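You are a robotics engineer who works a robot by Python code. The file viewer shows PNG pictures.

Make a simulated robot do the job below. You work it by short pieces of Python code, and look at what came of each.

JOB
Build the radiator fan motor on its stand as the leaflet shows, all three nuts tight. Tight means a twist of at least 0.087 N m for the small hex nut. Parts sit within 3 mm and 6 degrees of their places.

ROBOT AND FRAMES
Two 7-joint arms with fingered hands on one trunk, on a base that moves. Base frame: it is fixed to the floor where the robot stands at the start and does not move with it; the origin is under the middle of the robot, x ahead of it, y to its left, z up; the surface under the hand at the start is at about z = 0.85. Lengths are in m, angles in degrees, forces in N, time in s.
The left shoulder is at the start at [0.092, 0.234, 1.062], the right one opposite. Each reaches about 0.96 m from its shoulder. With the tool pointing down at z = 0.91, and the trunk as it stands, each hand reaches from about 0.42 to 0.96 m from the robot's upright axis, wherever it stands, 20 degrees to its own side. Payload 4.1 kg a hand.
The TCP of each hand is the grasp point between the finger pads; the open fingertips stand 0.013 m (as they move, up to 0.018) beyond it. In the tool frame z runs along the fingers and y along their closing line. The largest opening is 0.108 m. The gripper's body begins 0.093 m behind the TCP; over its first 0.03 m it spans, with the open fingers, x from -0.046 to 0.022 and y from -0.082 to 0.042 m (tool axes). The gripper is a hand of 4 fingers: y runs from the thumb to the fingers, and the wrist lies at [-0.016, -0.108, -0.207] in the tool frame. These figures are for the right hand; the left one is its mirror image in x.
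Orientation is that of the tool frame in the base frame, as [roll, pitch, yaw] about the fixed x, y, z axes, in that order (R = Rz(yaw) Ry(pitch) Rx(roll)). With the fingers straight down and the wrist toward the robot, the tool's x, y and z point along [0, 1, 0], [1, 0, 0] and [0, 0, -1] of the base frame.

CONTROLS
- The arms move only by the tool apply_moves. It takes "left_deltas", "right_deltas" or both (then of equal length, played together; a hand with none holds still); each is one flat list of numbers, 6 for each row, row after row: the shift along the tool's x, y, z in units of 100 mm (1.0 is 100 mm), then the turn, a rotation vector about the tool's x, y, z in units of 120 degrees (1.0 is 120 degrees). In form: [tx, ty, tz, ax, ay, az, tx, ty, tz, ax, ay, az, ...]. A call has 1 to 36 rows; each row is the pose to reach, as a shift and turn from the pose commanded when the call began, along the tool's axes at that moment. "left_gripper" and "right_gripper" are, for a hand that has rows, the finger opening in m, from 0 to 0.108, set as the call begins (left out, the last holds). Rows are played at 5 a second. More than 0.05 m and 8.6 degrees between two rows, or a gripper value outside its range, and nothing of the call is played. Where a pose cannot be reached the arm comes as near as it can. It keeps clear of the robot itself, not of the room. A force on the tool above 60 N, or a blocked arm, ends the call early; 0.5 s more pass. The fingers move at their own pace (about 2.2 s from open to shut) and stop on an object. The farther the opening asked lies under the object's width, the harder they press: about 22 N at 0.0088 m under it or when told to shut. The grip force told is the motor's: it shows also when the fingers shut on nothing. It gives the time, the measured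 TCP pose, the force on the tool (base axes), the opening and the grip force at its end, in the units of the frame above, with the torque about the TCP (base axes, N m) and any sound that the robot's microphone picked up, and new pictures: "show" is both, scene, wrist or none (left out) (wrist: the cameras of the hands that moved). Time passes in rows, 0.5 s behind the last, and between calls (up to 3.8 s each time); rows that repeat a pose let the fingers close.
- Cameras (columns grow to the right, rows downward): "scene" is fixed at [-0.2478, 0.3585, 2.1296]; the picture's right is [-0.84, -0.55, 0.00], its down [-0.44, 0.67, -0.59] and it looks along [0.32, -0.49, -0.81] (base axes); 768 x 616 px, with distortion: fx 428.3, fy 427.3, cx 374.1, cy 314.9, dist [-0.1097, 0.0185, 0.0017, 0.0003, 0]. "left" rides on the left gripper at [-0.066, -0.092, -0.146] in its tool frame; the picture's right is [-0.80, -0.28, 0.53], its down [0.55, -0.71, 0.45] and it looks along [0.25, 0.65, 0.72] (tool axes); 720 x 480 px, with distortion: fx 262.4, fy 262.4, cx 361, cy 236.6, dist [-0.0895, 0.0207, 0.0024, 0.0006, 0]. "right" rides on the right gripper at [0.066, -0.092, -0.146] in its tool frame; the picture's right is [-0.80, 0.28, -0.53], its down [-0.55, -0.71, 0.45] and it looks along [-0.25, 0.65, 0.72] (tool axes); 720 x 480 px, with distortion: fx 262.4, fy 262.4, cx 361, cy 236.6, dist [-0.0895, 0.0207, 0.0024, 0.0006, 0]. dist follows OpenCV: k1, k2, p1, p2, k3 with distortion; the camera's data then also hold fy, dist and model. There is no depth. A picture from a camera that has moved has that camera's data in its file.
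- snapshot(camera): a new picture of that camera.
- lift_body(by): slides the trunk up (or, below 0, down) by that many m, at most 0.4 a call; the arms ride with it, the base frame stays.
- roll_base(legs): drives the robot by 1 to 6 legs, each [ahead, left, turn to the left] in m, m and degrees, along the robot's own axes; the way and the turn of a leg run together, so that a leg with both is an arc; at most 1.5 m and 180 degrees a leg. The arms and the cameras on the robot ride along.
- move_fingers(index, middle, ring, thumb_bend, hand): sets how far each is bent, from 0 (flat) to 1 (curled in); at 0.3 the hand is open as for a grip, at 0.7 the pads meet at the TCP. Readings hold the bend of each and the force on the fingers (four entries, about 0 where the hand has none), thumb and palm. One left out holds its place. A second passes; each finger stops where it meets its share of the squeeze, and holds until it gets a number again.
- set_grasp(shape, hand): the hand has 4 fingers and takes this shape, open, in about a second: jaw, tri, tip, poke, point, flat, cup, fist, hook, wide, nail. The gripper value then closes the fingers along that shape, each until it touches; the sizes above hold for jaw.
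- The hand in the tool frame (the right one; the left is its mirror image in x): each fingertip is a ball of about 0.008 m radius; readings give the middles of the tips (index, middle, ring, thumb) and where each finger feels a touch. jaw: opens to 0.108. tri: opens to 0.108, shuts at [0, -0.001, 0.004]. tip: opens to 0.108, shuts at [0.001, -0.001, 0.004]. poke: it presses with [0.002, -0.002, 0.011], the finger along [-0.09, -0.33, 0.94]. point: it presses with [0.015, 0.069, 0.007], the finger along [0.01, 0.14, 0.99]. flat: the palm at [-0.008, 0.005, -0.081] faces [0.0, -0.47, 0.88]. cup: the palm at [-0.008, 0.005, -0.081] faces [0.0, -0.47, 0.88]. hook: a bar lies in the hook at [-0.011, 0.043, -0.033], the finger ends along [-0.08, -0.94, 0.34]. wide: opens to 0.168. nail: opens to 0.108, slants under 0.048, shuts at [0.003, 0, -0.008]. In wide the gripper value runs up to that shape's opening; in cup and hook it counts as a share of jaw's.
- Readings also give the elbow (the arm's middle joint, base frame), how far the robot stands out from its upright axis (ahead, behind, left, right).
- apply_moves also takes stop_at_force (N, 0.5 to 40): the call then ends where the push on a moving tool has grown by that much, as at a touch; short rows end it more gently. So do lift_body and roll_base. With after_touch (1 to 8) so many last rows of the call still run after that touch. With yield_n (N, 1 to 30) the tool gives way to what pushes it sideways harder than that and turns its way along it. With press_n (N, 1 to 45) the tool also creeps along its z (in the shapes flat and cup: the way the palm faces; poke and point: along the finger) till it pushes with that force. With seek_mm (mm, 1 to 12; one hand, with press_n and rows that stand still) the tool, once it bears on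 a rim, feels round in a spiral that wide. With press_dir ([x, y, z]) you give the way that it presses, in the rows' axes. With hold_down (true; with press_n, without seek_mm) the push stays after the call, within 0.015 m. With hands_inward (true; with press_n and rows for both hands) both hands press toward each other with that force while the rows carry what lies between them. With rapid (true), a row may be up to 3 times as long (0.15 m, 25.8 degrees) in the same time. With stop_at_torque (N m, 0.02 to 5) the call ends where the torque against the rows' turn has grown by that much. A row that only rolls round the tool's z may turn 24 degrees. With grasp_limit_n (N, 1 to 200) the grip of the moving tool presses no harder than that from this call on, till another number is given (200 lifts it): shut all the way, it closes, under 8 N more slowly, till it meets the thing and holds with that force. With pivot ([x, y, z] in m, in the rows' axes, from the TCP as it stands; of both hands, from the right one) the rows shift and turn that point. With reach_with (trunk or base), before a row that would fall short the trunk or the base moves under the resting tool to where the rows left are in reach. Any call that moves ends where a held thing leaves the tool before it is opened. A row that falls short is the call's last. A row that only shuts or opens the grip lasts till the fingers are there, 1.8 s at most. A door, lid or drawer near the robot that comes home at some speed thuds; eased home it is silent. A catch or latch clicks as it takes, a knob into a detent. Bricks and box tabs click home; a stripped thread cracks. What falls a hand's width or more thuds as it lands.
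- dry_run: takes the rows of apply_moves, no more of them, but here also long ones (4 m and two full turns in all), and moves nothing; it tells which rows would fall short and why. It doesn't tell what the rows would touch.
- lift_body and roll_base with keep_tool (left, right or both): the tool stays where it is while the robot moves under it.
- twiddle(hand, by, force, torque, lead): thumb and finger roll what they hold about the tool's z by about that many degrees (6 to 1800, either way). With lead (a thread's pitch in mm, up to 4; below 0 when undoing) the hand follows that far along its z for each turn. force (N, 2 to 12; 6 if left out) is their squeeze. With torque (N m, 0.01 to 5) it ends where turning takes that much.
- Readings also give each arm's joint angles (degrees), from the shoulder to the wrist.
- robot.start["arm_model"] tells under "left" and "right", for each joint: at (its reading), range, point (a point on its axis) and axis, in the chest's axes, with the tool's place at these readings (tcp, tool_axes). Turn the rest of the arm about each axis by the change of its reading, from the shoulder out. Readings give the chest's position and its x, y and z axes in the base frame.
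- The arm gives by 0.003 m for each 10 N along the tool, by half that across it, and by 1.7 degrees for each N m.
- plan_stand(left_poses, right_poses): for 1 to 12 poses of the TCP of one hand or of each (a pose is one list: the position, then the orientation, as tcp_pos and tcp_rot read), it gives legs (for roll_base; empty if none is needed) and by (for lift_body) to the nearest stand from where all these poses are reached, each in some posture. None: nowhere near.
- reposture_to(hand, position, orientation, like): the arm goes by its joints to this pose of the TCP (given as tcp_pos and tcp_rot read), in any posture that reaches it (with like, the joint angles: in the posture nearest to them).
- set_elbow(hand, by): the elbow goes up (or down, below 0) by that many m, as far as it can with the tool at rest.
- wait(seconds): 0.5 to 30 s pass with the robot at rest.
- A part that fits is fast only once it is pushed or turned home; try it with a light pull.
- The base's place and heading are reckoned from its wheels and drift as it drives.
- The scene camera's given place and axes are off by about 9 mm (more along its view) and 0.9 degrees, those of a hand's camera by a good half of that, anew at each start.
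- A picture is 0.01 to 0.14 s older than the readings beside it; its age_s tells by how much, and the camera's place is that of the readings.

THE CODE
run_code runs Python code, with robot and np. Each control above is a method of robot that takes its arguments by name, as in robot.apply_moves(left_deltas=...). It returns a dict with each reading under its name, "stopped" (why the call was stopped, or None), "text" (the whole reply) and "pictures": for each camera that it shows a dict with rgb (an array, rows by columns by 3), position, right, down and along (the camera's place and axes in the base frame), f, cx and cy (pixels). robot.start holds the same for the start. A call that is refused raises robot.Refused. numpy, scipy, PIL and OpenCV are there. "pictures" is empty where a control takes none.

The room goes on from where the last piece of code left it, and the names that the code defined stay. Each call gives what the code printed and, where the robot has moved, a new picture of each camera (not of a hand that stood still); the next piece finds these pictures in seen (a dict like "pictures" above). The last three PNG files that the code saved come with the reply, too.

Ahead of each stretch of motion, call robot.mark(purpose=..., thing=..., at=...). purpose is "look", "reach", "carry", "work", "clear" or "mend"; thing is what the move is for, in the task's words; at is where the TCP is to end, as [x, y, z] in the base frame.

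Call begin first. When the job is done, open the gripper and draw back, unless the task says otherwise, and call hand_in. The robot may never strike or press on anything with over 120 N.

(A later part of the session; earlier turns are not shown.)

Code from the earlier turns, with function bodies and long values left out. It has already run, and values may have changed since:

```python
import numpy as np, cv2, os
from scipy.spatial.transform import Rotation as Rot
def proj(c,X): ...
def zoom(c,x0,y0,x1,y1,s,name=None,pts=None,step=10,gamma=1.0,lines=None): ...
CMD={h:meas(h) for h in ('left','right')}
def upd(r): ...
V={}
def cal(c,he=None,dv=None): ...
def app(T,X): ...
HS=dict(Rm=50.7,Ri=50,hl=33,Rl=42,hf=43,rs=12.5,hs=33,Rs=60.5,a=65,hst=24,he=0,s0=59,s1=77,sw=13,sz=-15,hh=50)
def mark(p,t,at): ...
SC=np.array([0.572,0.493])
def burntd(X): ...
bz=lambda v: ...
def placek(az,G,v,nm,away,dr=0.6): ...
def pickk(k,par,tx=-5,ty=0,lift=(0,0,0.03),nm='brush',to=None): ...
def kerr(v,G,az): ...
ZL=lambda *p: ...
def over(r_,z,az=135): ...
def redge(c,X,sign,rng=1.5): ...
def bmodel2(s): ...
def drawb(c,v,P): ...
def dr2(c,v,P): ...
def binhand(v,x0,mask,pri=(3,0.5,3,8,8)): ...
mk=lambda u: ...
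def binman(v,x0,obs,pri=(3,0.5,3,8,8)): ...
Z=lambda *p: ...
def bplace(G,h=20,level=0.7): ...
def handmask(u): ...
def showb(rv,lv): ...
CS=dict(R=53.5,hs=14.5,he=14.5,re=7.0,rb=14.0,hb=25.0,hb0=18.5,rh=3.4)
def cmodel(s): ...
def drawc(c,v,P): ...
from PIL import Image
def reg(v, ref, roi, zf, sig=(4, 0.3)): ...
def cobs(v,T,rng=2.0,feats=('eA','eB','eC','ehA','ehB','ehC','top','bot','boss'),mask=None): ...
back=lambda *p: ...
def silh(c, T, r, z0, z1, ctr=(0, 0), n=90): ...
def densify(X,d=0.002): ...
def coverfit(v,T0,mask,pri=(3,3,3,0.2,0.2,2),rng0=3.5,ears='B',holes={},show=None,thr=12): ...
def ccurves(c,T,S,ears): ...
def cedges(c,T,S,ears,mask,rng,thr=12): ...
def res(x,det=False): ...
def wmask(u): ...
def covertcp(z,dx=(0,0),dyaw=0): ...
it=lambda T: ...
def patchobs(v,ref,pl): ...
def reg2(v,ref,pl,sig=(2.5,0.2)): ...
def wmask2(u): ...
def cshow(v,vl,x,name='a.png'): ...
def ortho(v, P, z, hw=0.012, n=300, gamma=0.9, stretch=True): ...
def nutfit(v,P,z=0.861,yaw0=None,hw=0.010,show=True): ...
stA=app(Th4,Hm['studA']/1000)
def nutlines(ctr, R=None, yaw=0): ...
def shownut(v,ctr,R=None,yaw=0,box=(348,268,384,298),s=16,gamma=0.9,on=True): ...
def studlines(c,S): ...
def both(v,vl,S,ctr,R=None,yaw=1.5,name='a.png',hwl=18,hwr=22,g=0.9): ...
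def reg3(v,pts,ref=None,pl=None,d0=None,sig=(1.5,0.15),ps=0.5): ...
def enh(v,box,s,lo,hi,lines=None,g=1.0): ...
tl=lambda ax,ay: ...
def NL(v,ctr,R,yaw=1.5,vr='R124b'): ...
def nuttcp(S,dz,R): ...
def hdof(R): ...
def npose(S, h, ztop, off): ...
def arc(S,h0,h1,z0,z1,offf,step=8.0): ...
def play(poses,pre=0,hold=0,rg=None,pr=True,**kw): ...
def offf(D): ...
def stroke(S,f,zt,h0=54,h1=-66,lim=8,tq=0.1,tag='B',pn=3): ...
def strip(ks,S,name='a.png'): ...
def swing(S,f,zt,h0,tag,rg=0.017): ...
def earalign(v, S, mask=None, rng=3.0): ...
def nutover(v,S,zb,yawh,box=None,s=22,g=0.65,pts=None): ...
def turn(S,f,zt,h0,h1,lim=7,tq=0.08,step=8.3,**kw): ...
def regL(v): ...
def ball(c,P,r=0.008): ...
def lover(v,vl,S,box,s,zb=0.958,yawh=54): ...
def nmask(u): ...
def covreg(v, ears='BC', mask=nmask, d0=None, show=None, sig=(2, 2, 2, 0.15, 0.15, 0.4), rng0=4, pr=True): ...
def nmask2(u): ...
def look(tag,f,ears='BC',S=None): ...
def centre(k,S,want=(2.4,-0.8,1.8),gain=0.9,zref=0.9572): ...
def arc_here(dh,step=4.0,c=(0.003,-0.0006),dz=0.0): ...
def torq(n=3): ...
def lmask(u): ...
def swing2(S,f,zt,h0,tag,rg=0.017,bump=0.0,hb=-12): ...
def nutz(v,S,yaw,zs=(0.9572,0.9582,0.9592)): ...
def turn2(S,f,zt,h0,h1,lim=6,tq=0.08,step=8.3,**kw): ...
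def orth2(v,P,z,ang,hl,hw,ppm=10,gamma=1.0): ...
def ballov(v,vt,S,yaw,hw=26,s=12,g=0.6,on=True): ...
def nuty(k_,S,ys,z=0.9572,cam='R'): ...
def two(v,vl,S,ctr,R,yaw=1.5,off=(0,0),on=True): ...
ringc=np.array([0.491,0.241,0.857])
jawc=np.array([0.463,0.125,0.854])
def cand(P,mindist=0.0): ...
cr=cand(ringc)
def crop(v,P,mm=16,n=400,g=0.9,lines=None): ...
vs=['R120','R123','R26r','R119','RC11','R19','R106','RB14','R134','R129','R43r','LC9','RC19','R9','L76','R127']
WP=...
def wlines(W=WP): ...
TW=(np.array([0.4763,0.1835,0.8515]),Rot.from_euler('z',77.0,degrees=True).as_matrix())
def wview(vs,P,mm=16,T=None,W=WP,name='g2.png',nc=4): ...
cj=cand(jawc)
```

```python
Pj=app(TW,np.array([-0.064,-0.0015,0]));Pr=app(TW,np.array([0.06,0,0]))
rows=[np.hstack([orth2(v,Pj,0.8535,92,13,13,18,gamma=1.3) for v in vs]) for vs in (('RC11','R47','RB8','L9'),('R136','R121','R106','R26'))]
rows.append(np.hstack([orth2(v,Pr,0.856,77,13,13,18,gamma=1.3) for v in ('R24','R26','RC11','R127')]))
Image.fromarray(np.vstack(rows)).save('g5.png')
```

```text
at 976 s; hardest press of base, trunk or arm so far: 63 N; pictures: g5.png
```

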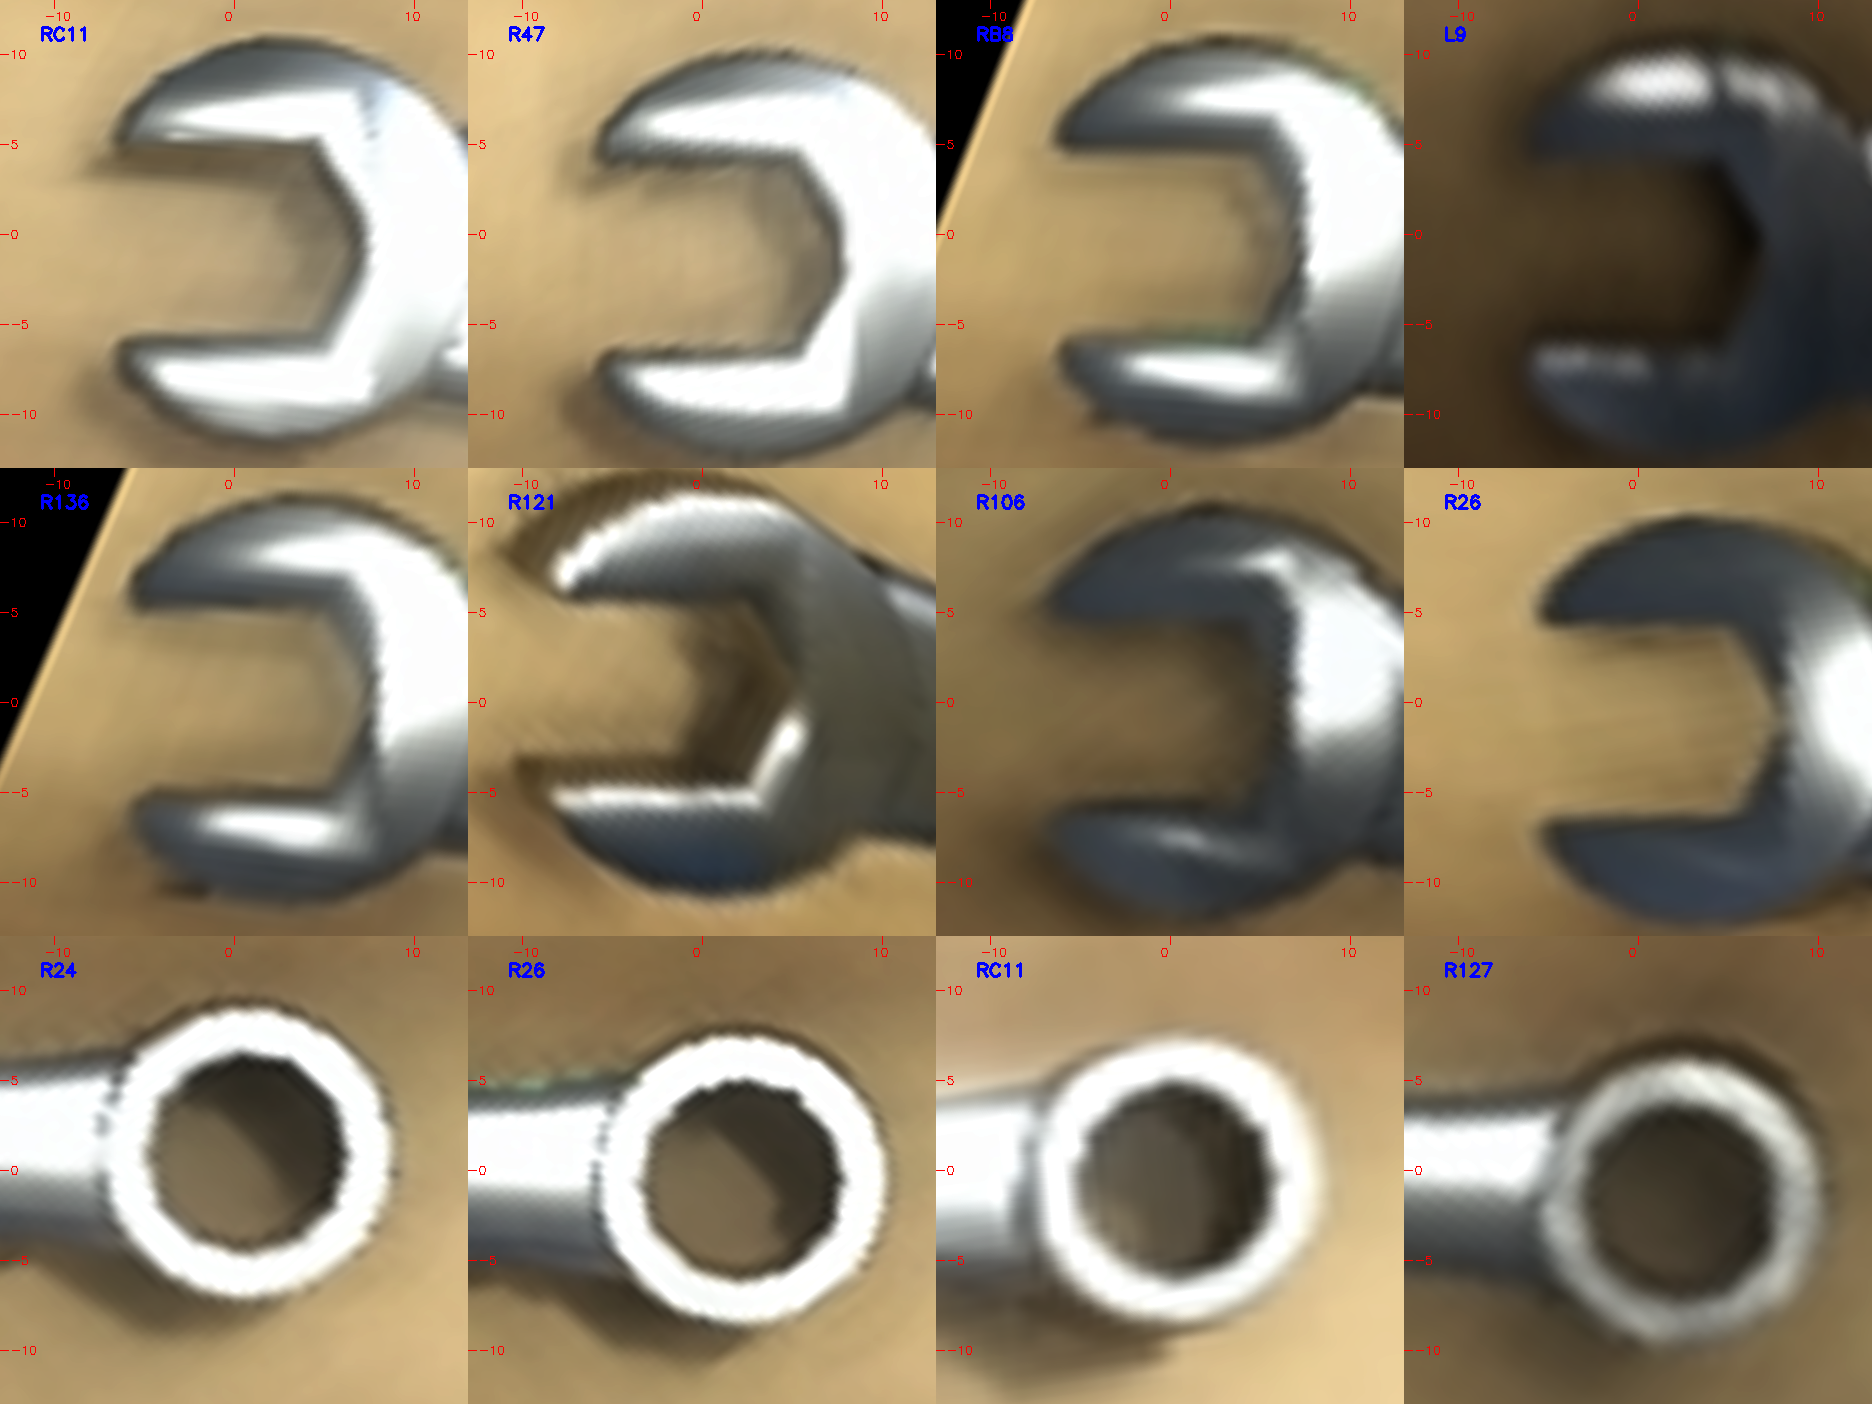

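```python
HC=np.array([0.5564,0.1488,0.86])
cc=[c_ for c_ in cand(HC) if c_[1][1:].rstrip('r').isdigit() and int(c_[1][1:].rstrip('r'))<19];print(cc[:20])
ims=[orth2(v,HC,0.859,77.4,70,70,5) for v in ('L1','L5','R4')]
Image.fromarray(np.hstack(ims)).save('h1.png')
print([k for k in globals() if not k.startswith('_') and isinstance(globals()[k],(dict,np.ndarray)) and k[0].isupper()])
```

```text
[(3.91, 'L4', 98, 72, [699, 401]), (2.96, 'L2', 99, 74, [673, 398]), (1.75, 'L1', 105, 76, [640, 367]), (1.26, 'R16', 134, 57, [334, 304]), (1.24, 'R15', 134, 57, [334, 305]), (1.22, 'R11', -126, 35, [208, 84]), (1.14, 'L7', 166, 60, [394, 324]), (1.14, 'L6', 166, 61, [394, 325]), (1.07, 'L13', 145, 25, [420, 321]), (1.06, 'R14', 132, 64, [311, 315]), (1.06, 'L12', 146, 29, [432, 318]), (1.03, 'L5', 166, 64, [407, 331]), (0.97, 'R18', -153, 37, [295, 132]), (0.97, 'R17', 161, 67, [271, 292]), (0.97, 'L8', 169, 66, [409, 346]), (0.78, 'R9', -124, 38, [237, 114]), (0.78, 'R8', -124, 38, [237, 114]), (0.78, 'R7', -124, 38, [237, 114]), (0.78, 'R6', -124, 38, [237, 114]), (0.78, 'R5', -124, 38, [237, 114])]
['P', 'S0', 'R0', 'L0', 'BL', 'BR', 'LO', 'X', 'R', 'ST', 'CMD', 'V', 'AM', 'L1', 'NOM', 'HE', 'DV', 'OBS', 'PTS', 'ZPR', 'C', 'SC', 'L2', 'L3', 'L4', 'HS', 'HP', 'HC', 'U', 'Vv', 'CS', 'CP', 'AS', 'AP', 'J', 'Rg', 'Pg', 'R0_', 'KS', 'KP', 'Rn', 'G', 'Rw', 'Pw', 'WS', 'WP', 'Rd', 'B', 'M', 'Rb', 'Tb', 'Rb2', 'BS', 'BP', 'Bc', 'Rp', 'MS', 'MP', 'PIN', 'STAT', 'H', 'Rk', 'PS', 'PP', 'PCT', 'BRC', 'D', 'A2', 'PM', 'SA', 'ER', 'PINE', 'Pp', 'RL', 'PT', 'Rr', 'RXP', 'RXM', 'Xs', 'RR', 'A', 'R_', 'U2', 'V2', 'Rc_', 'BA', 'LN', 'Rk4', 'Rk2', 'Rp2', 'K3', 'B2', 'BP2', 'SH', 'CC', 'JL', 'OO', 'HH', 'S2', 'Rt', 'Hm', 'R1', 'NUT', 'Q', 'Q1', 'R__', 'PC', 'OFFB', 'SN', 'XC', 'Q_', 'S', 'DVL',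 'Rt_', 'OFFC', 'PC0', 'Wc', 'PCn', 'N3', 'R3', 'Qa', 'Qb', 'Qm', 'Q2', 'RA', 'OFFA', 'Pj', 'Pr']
at 976 s; hardest press of base, trunk or arm so far: 63 N; pictures: none, as the robot has not moved
```

```python
Image.fromarray(np.hstack([orth2(v,HC,0.859,77.4,70,70,5) for v in ('L1','L5','L7')])).save('stand_top.png')
Image.fromarray(np.hstack([crop(v,HC+[0,0,0.03],85,640) for v in ('L13','R11','R121')])).save('stand_side.png')
print(HS,CS)
```

```text
{'Rm': np.float64(51.866686332270945), 'Ri': np.float64(49.8946873082713), 'hl': np.float64(29.47278974190062), 'Rl': np.float64(42.10752478654809), 'hf': np.float64(46.03938307246016), 'rs': np.float64(13.547805631013304), 'hs': np.float64(40.66930246040206), 'Rs': np.float64(60.6862771267632), 'a': np.float64(65.01316984615023), 'hst': np.float64(29.488762728357344), 'he': np.float64(1.0731951650243596), 's0': 59, 's1': np.float64(76.50832441609057), 'sw': np.float64(12.296006271383796), 'sz': np.float64(-9.686696803514783), 'hh': np.float64(48.743412777725275), 'Ro': 53, 'hb': np.float64(50.673634421709494)} {'R': np.float64(52.22286618224753), 'hs': np.float64(16.585003836980206), 'he': np.float64(16.431225315555093), 're': np.float64(7.8260544829840475), 'rb': np.float64(14.427028983759408), 'hb': np.float64(26.931696889143623), 'hb0': np.float64(17.7813716695556), 'rh': 3.4}
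at 976 s; hardest press of base, trunk or arm so far: 63 N; pictures: stand_side.png
```

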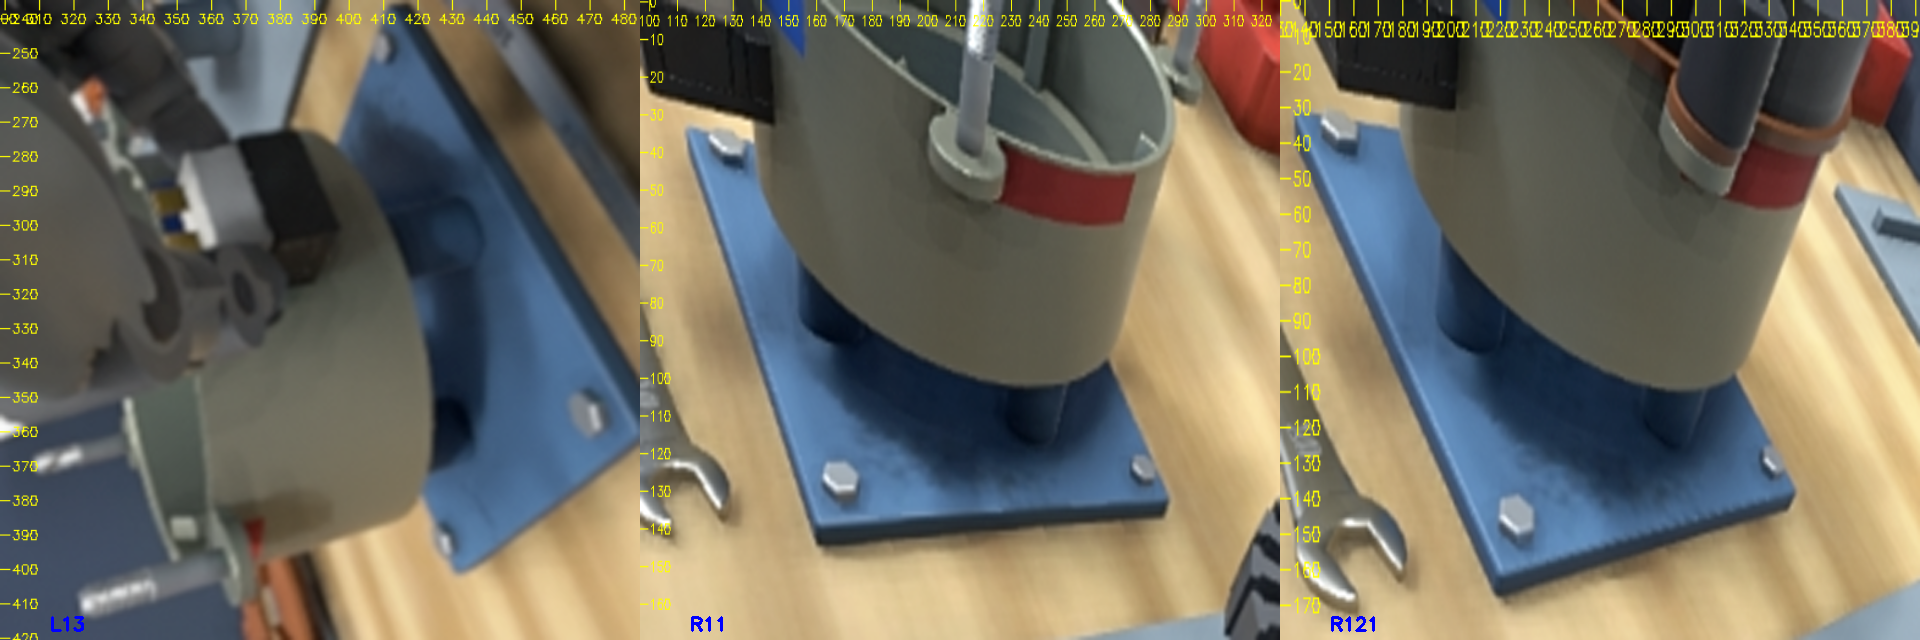

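```python
Image.fromarray(np.hstack([crop(v,HC+[0,0,0.01],80,640) for v in ('L1','L5','L0')])).save('stand_top2.png')
print(SC, [ (k,globals()[k]) for k in ('STAT','PIN')])
```

```text
[0.572 0.493] [('STAT', {'scrBL': array([0.6157, 0.1899, 0.8627]), 'scrFL': array([0.5203, 0.2113, 0.8618]), 'scrFR': array([0.497 , 0.1079, 0.8621]), 'scrBR': array([0.5924, 0.0866, 0.8616]), 'peg1': array([0.4562, 0.0438, 0.8683]), 'peg3': array([ 0.4365, -0.0438,  0.8679]), 'covear': array([0.6963, 0.2784, 0.8671]), 'cov0': array([0.7896, 0.3208, 0.8666]), 'bpL': array([0.8034, 0.1807, 0.8681]), 'bpR': array([0.7783, 0.0733, 0.8694]), 'nutB': array([ 0.4983, -0.0207,  0.8614]), 'leafBL': array([0.6951, 0.0451, 0.8552]), 'plFL': array([0.5138, 0.2214, 0.8558]), 'plBL': array([0.6255, 0.1961, 0.8585]), 'brg': array([0.5563, 0.1487, 0.901 ])}), ('PIN', array([ 0.0015, -0.002 ,  0.0035]))]
at 976 s; hardest press of base, trunk or arm so far: 63 N; pictures: stand_top2.png
```

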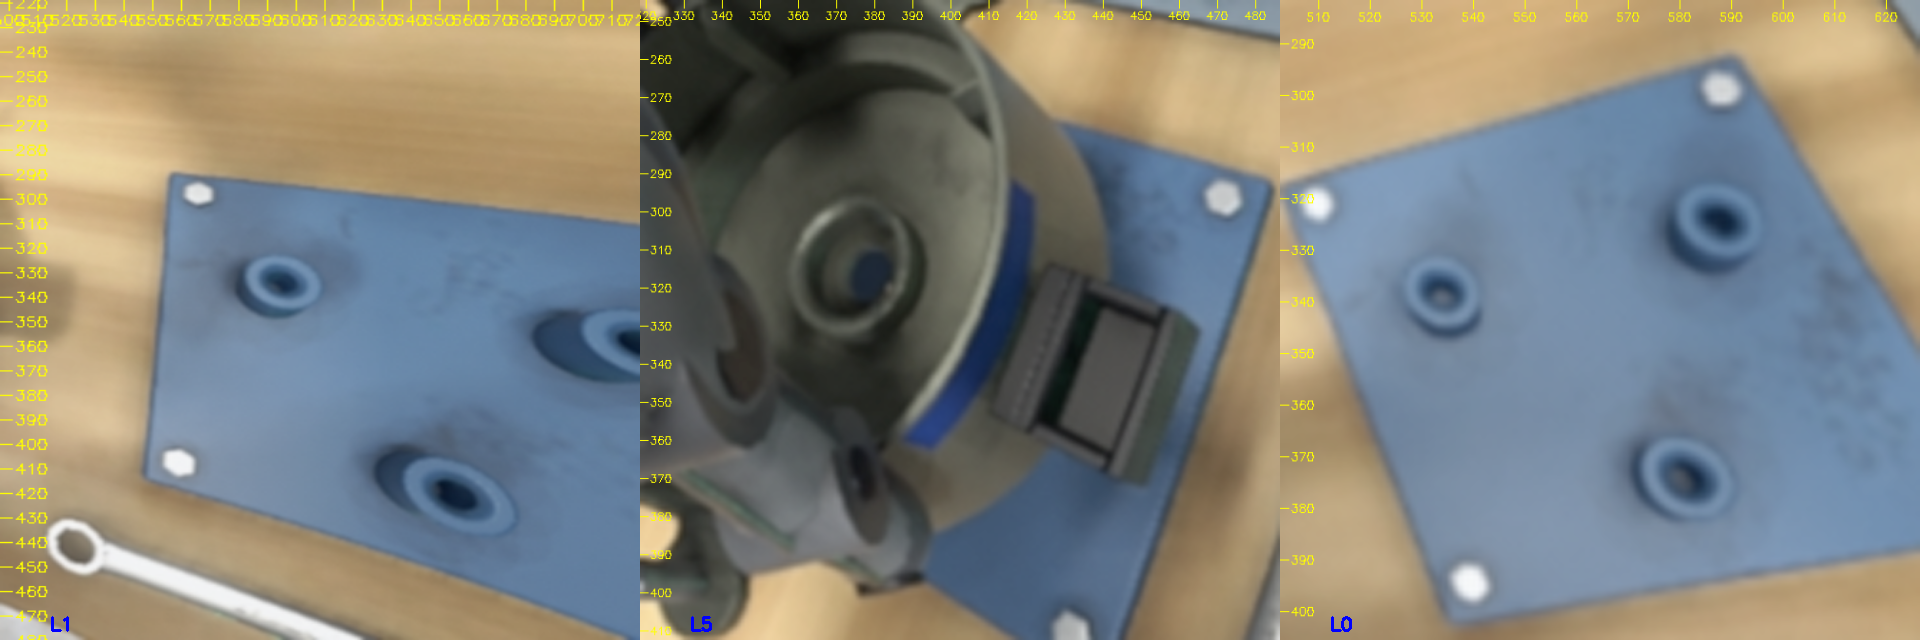

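```python
OFFA={-90:[1.1,0.9,-0.9],-39:[1.5,1.1,-0.9],30:[2.4,1.3,-0.6]};fA=offf(OFFA)
mark('work','third hex nut: tighten it',npose(stA,-60,0.957,fA(-60))[0])
play(arc(stA,-79,-36,0.959,0.9588,fA,step=8.3),hold=1)
k=look('A',fA,ears='BC')
Image.fromarray(np.vstack([nuty(k,stA,(15,21,27),0.9572)])).save('h3.png')
```

```text
t 977.4 hd -35.9 z 0.9608 op 0.0195 g 0.0 F [0.3, 0.2, 0.5] T [0.04, -0.03, 0.0] tips [[1.7, 18.3, -6.4], [1.4, -18.2, -9.5]] touch []  
n104 0.07/0.30; n39 -0.09/0.49; n39 -0.06/0.16; n24 0.01/0.15; 
 RA17 [ 1.01  0.06 -0.68 -0.18 -0.15  0.99] sd z 0.17 true z 0.9590 meas 0.9608 ear top in tool [[3.6, -0.9, 1.8]]
at 977 s; hardest press of base, trunk or arm so far: 63 N; pictures: scene, right, h3.png
```

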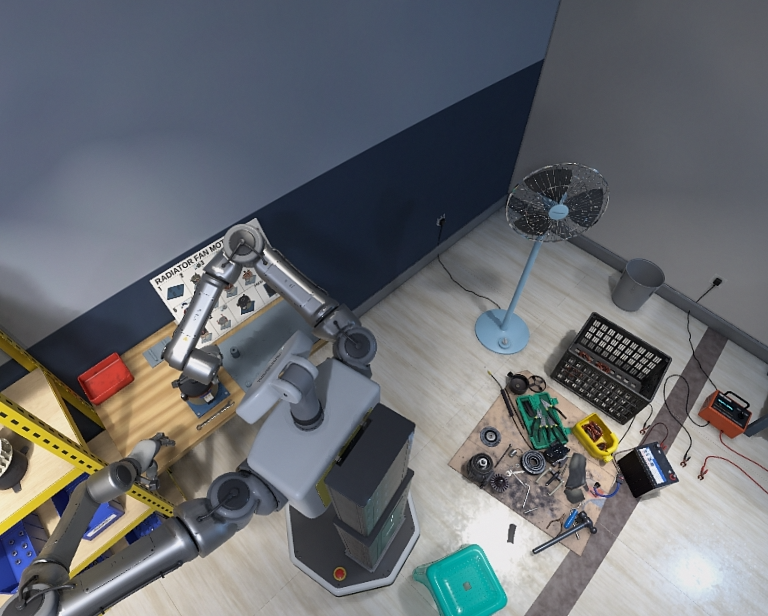

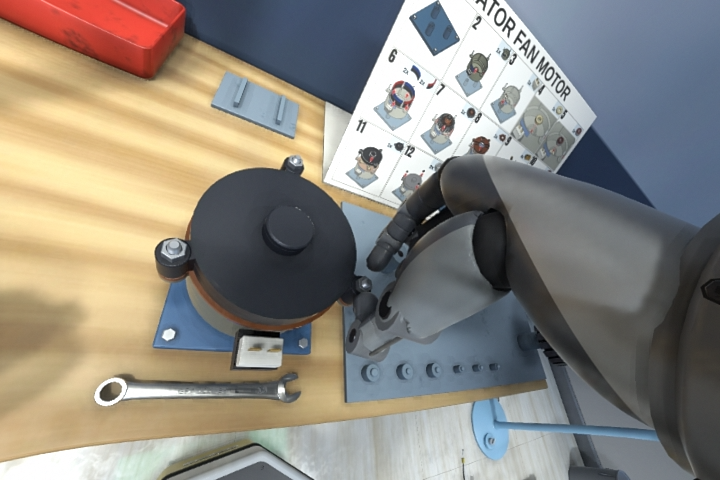

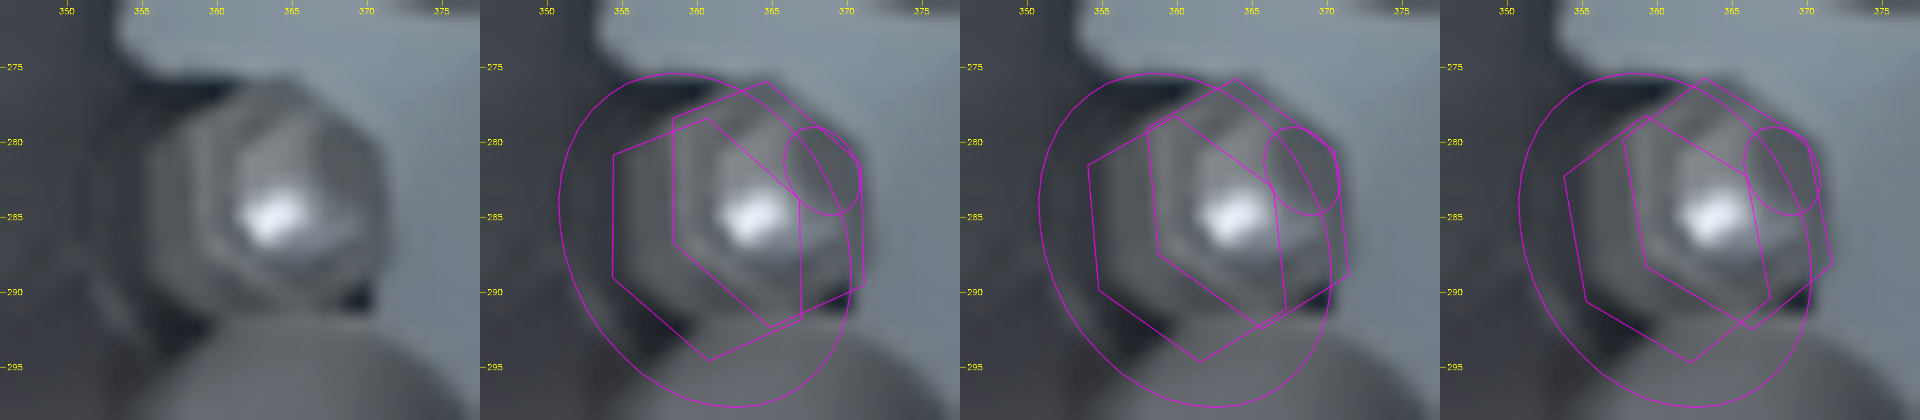

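```python
p,R=CMD['right'];p0=p+R@[0.0006,0,0]+[0,0,-0.0007]
r=play([(p0,R)],hold=3,rg=0,grasp_limit_n=6);print(r['right_finger forces'])
r=play([(p0-[0,0,0.002],R),(p0-[0,0,0.004],R)],hold=2,grasp_limit_n=6);print(r['right_finger forces'])
r=play([(p0-[0,0,0.0045],R)],hold=3,rg=0,grasp_limit_n=14);print(r['right_finger forces'])
k=look('A',fA,ears='BC')
def lcheckm(k0,k1,box=(290,30,400,165)):
    a=V['L'+k0]['rgb'].astype(float);b=V['L'+k1]['rgb'].astype(float);x0,y0,x1,y1=box
    return np.hstack([zoom(V['L'+k0],*box,5,gamma=0.7,step=20),zoom(V['L'+k1],*box,5,gamma=0.7,step=20),zoom(np.clip(128+3*(b-a),0,255).astype(np.uint8),*box,5,step=20)])
Image.fromarray(lcheckm('A17',k)).save('h4.png')
```

```text
t 979.1 hd -35.9 z 0.9612 op 0.0038 g 4.9 F [-0.33, -0.58, 2.01] T [0.0, -0.03, -0.03] tips [[2.8, 7.1, -7.8], [2.2, -10.8, -9.5]] touch [[1.5, 3.0, -1.6], [0.3, -5.7, -1.0]]  
[4.7, 0.0, 0.1, 0.0, 4.3, 0.0]
t 980.0 hd -35.9 z 0.9606 op 0.0056 g 5.1 F [0.95, -0.82, 10.85] T [0.01, -0.01, 0.0] tips [[3.0, 8.7, -7.1], [2.2, -10.8, -9.5]] touch [[2.5, 4.0, -2.3], [1.3, -5.3, -2.2]]  
[9.6, 0.1, 0.1, 0.0, 7.3, 0.0]
t 980.9 hd -36.0 z 0.9601 op 0.0071 g 4.7 F [1.17, -0.95, 9.86] T [0.02, -0.02, -0.01] tips [[3.0, 8.7, -7.1], [2.0, -11.0, -10.3]] touch [[3.1, 4.7, -3.1], [0.0, -5.6, -2.0]]  
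[10.5, 0.0, 0.0, 0.1, 5.2, 0.0]
n106 0.07/0.30; n41 -0.19/0.46; n38 -0.03/0.26; n24 0.01/0.13; 
 RA18 [ 1.49 -0.48  3.59 -0.15 -0.26  0.87] sd z 0.16 true z 0.9581 meas 0.9601 ear top in tool [[3.1, -1.7, 0.9]]
at 981 s; hardest press of base, trunk or arm so far: 63 N; pictures: scene, right, h4.png
```

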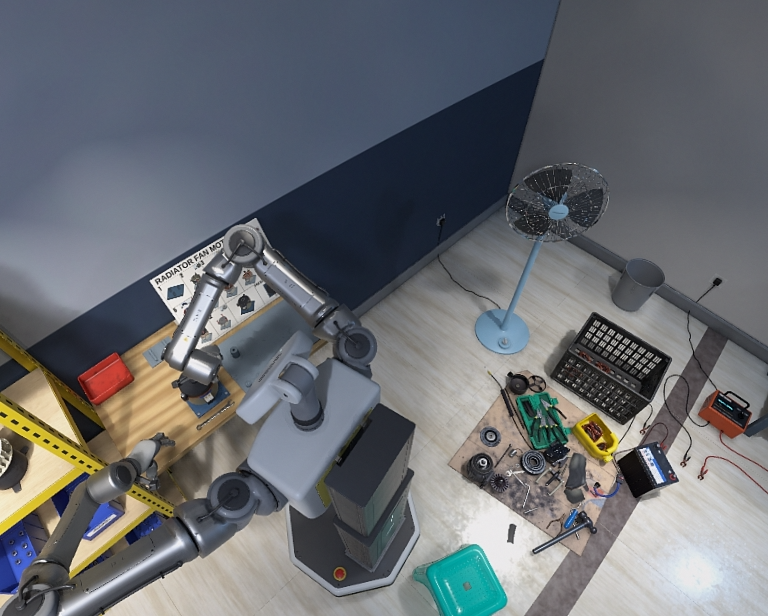

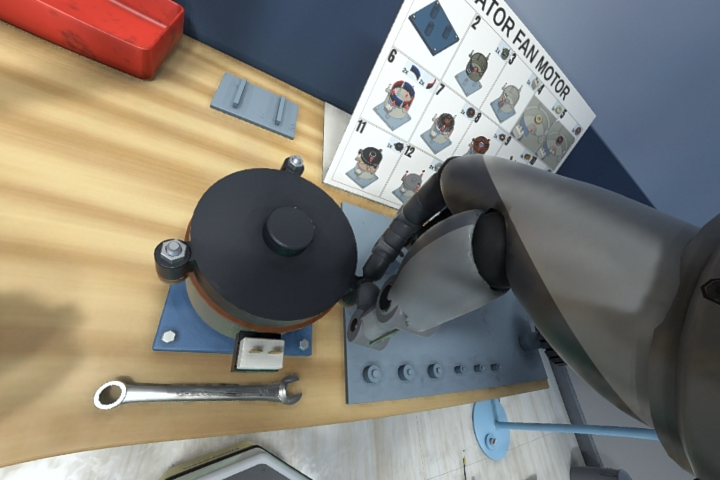

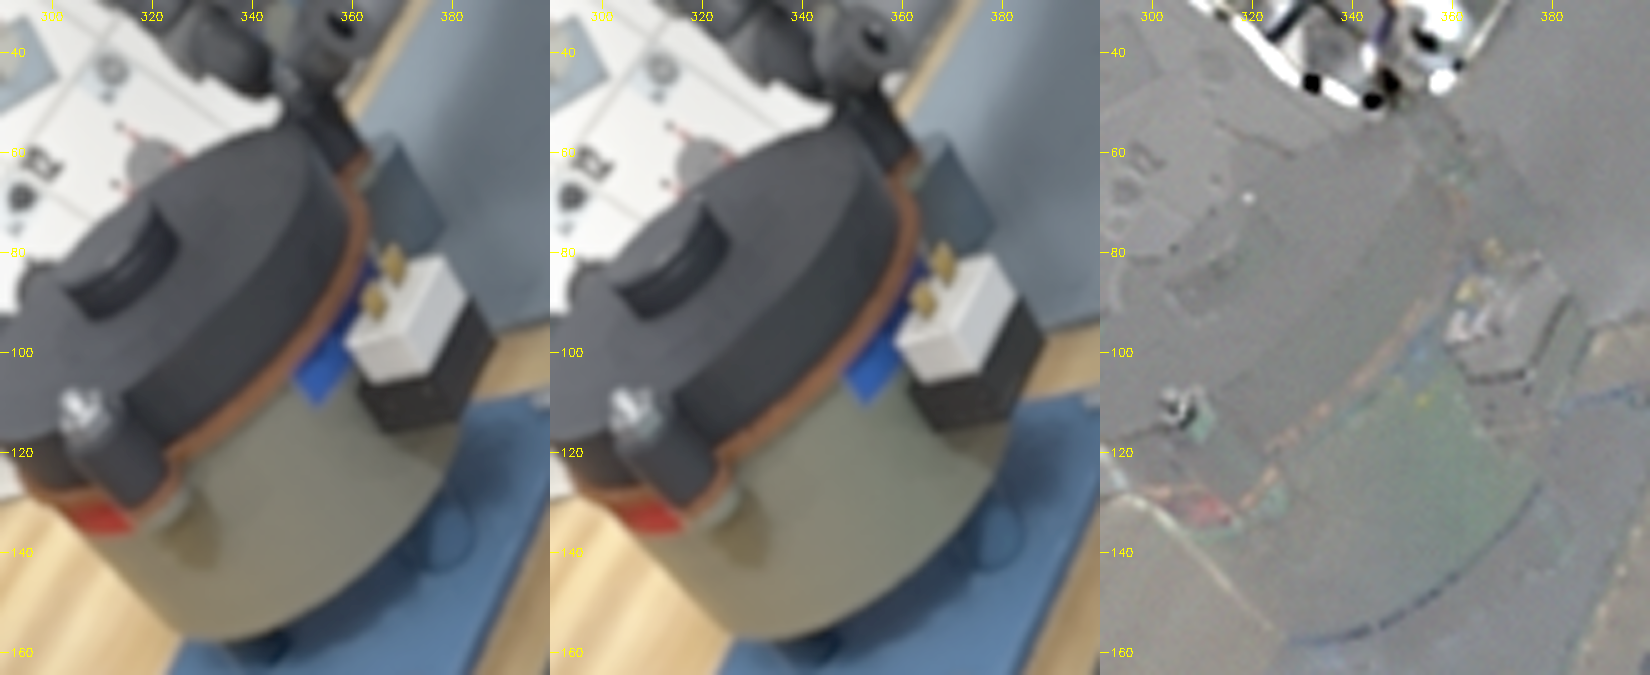

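```python
r=upd(robot.wait(seconds=0.5));print(r['text'])
```

```text
time_s: 981.4
left_tcp_pos: [0.456, 0.3851, 0.9202]
left_tcp_rot: [180.0, 0.2, 34.4]
left_force: [-0.1, 0.7, 0.1]
left_mean force: [0.14, -0.13, 0.09]
left_wrist_torque: [0.01, 0.0, 0.02]
left_opening: 0.1022
left_gripper_force: 0.1
left_shape: tri
left_bend: [0.31, 0.3, 0.95, 0.32]
left_finger forces: [0.1, 0.1, 0.0, 0.1, 0.0, 0.0]
left_fingertips: [[-0.0101, 0.0607, 0.0044], [0.0087, 0.0605, 0.0041], [0.0267, -0.0083, -0.0592], [0.0075, -0.0609, 0.0025]]
left_joint angles: [103.3, 96.6, -126.1, 127.5, -70.3, 22.5, 152.7]
left_elbow: [0.2151, 0.7033, 1.2874]
right_tcp_pos: [0.5174, 0.0967, 0.9601]
right_tcp_rot: [179.5, 0.0, 54.0]
right_force: [0.6, -1.2, 9.7]
right_mean force: [1.43, -1.45, 9.23]
right_wrist_torque: [0.03, -0.04, -0.03]
right_opening: 0.0071
right_gripper_force: 5.0
right_shape: nail
right_bend: [0.73, 0.97, 0.98, 0.3]
right_finger forces: [10.5, 0.0, 0.1, 0.0, 5.0, 0.1]
right_fingertips: [[0.003, 0.0087, -0.0071], [-0.0089, -0.0037, -0.0573], [-0.0276, -0.007, -0.0656], [0.002, -0.011, -0.0103]]
right_touch: [[0.0032, 0.0038, -0.0029], -, -, [0.0003, -0.0063, -0.001]]
right_joint angles: [114.2, 32.2, -99.4, 112.6, -98.3, 88.0, -42.3]
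right_elbow: [0.4645, -0.1321, 1.341]
trunk travel left (down, up): [-0.654, 0.286]
robot x, y, heading: [0.0289, 0.1181, 0.1]
stands out: [0.54, 0.289, 0.671, 0.325]
chest position: [0.029, 0.1208, 1.1474]
chest axes: [[1.0, -0.0009, -0.003], [0.0009, 1.0, -0.0016], [0.003, 0.0016, 1.0]]
hardest press of base, trunk or arm so far: 63 N
stops so far: 1
at 981 s; hardest press of base, trunk or arm so far: 63 N; pictures: scene
```

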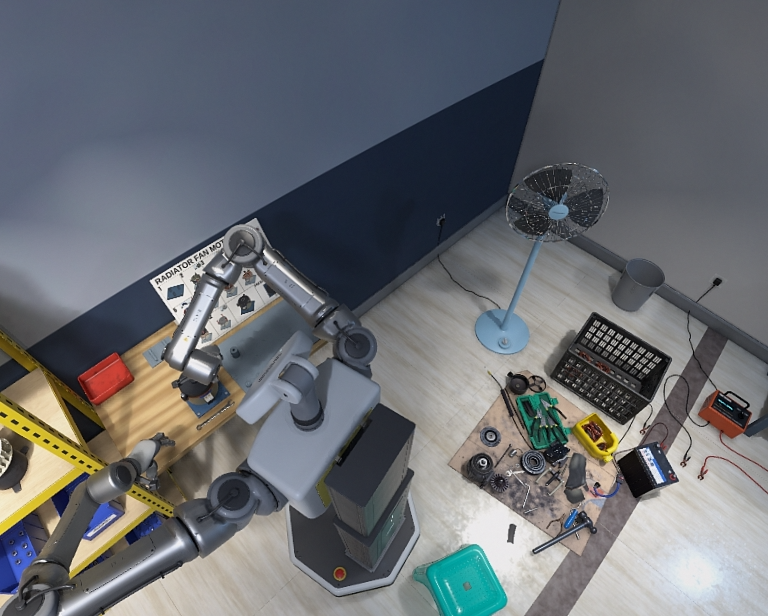

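```python
r=play([CMD['right']],hold=6,rg=0,grasp_limit_n=200);print(r['right_finger forces']);print([l for l in r['text'].split('\n') if l.split(':')[0] not in r])
```

```text
t 982.9 hd -36.0 z 0.9601 op 0.0071 g 4.9 F [1.76, -1.38, 9.27] T [0.01, -0.01, 0.0] tips [[3.0, 8.7, -7.1], [2.0, -11.0, -10.3]] touch [[3.1, 4.1, -3.0], [0.3, -7.0, -2.0]]  
[10.5, 0.0, 0.0, 0.0, 4.9, 0.0]
[]
at 983 s; hardest press of base, trunk or arm so far: 63 N; pictures: scene
```

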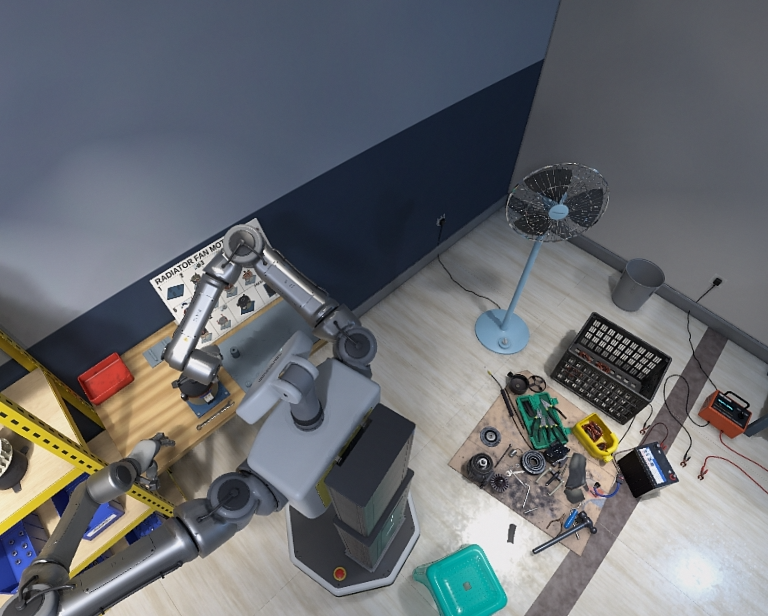

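```python
p,R=CMD['right'];p1=p+R@[0.0003,-0.0006,0]
r=play([(p1,R)],hold=2,rg=0.0075,grasp_limit_n=16);print(r['right_finger forces'])
r=play([(p1-[0,0,0.0015],R),(p1-[0,0,0.003],R)],hold=4,rg=0,grasp_limit_n=16);print(r['right_finger forces'])
k=look('A',fA,ears='BC')
Image.fromarray(lcheckm('A17',k)).save('h5.png')
```

```text
t 984.9 hd -35.9 z 0.9573 op 0.0093 g 0.8 F [0.48, -1.82, 5.08] T [0.01, 0.03, -0.05] tips [[3.1, 11.9, -6.7], [1.0, -13.0, -9.0]] touch [[0.1, -6.6, 0.0]]  
[0.0, 0.0, 0.0, 0.0, 0.7, 0.1]
t 986.8 hd -36.1 z 0.9585 op 0.0031 g 16.1 F [-0.63, -4.76, 13.61] T [0.03, -0.03, -0.05] tips [[4.2, 6.3, -9.7], [1.9, -8.7, -9.2]] touch [[2.7, 4.0, -2.2], [0.7, -5.3, -2.9]]  
[28.1, 0.1, 0.0, 0.1, 16.2, 0.0]
n105 0.06/0.31; n42 -0.14/0.40; n38 -0.07/0.17; n23 0.03/0.10; 
 RA19 [ 0.39 -1.05  5.5  -0.17 -0.32  0.73] sd z 0.17 true z 0.9570 meas 0.9585 ear top in tool [[3.9, -0.5, -0.2]]
at 987 s; hardest press of base, trunk or arm so far: 63 N; pictures: scene, right, h5.png
```

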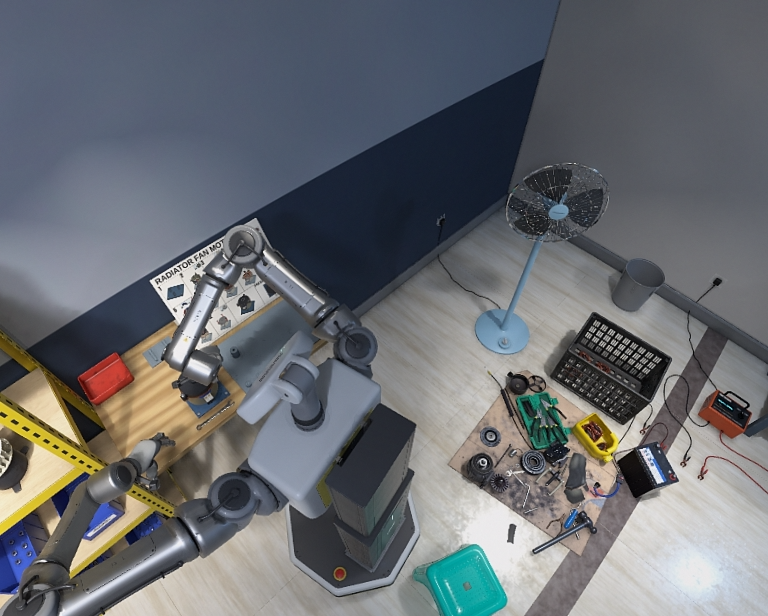

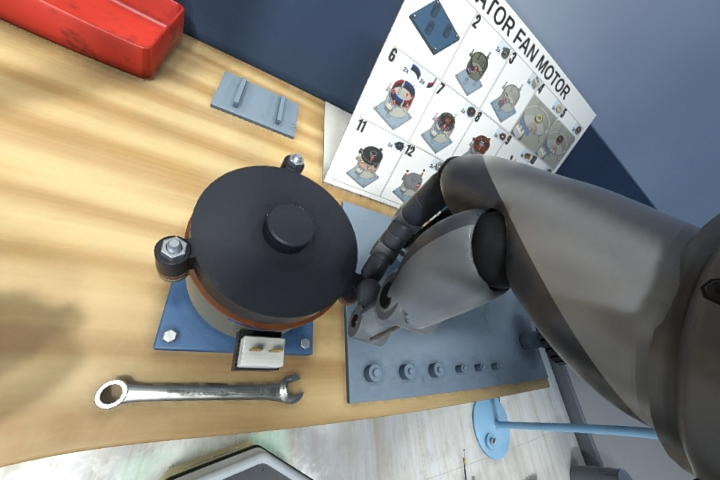

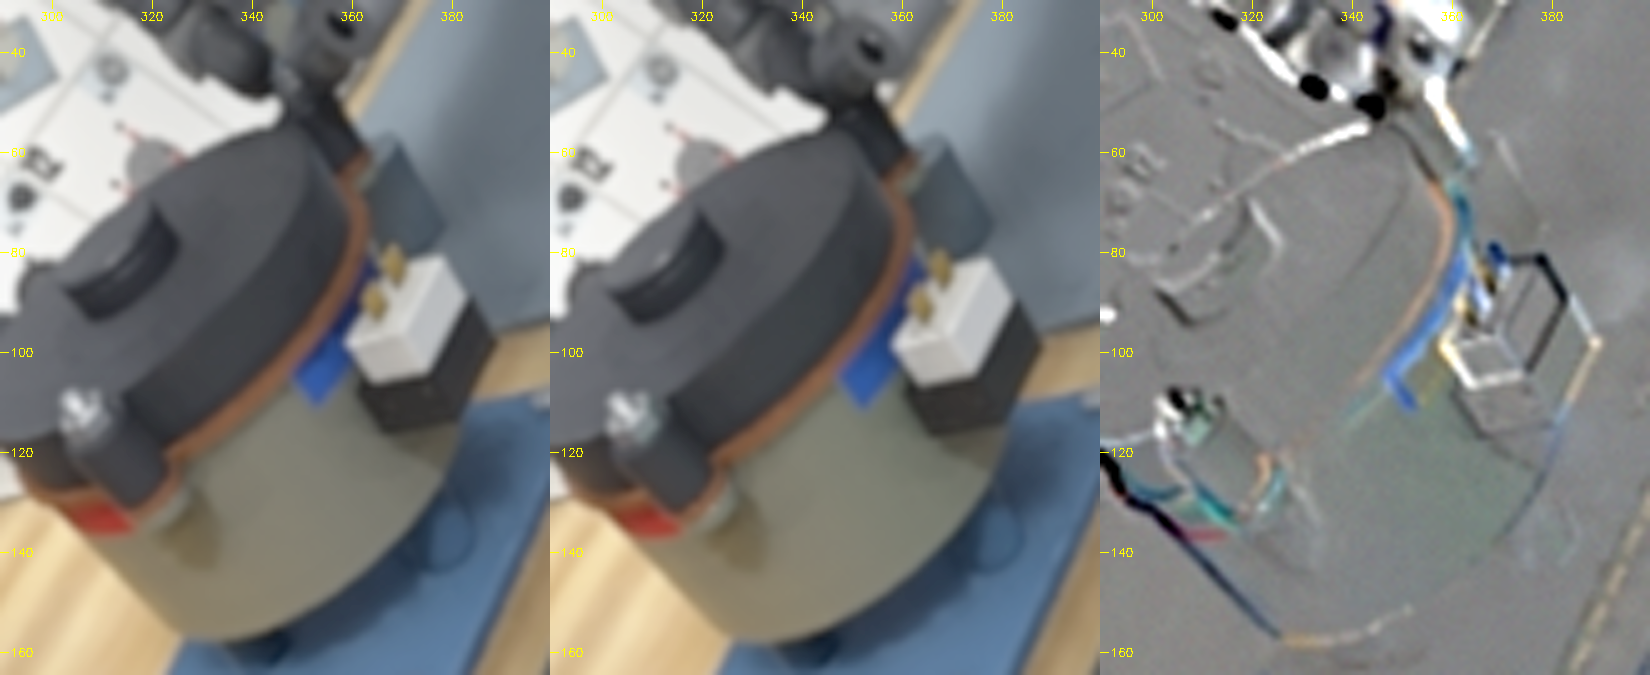

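```python
def tstep(dh,c=(0.003,-0.0007),n=2,dz=0.0,tq=0.2):
    r=play(arc_here(dh,step=3.0,c=c,dz=dz),hold=1,stop_at_torque=tq)
    T=[r['right_wrist_torque'][2]]
    for i in range(n): r=upd(robot.wait(seconds=0.5));T.append(r['right_wrist_torque'][2])
    R=CMD['right'][1];print('    Tz',T,'mean %.3f'%np.mean(T),'F tool',np.round(R.T@np.array(r['right_mean force']),1),'ff',r['right_finger forces'],'g',r['right_gripper_force'],'op',r['right_opening'],'z',r['right_tcp_pos'][2],r.get('heard',''));return np.mean(T),r
t,r=tstep(-12,n=1)
if t<0.11 and r['right_gripper_force']>10: t,r=tstep(-8,n=2)
```

```text
t 988.3 hd -48.0 z 0.9566 op 0.0048 g 15.7 F [1.6, -2.7, 14.9] T [-0.05, 0.06, -0.04] tips [[4.2, 6.3, -9.7], [1.8, -10.3, -9.5]] touch [[2.7, 3.3, -3.6], [0.9, -5.0, -3.1]]  
    Tz [-0.04, 0.0] mean -0.020 F tool [ -0.8   1.6 -13.6] ff [13.0, 0.0, 0.0, 0.0, 12.4, 0.0] g 4.9 op 0.0043 z 0.9567
at 989 s; hardest press of base, trunk or arm so far: 63 N; pictures: scene, right
```

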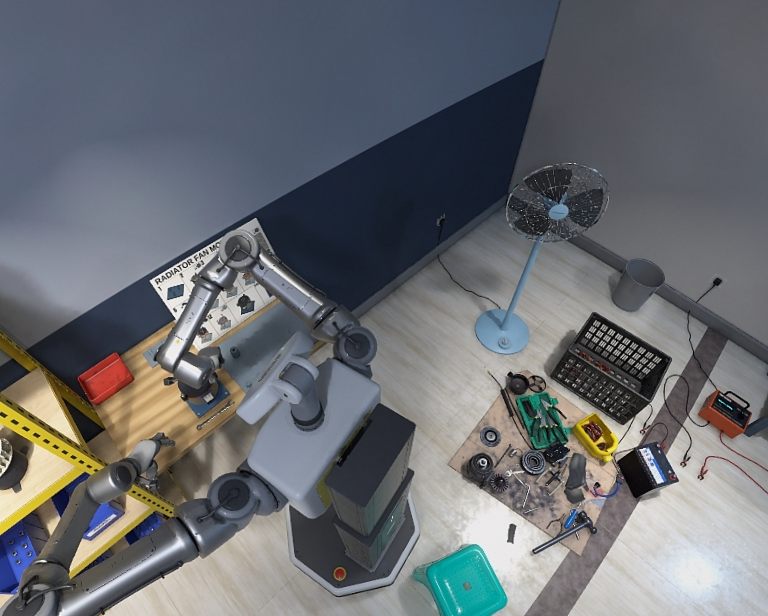

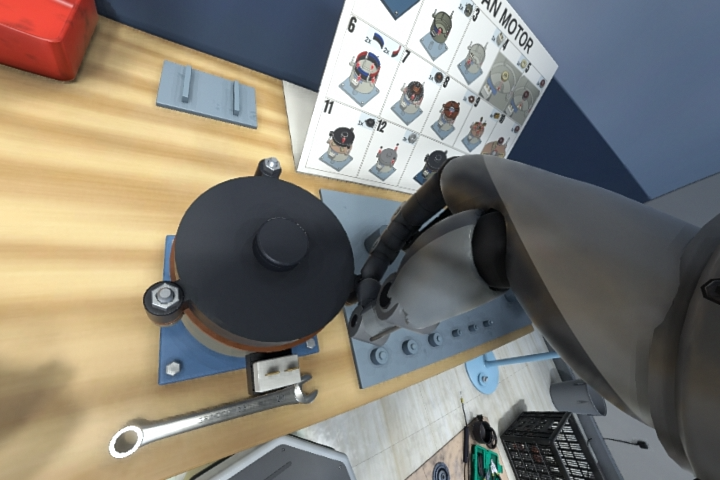

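```python
k=look('A',fA,ears='BC')
Image.fromarray(lcheckm('A17',k,box=(280,30,400,175))).save('h6.png')
```

```text
n110 0.08/0.27; n32 -0.01/0.47; n40 -0.04/0.19; n29 -0.08/0.14; 
 RA20 [ 0.96 -0.94  4.5  -0.11  0.    0.63] sd z 0.16 true z 0.9560 meas 0.9567 ear top in tool [[3.4, -1.0, -1.2]]
at 989 s; hardest press of base, trunk or arm so far: 63 N; pictures: h6.png
```

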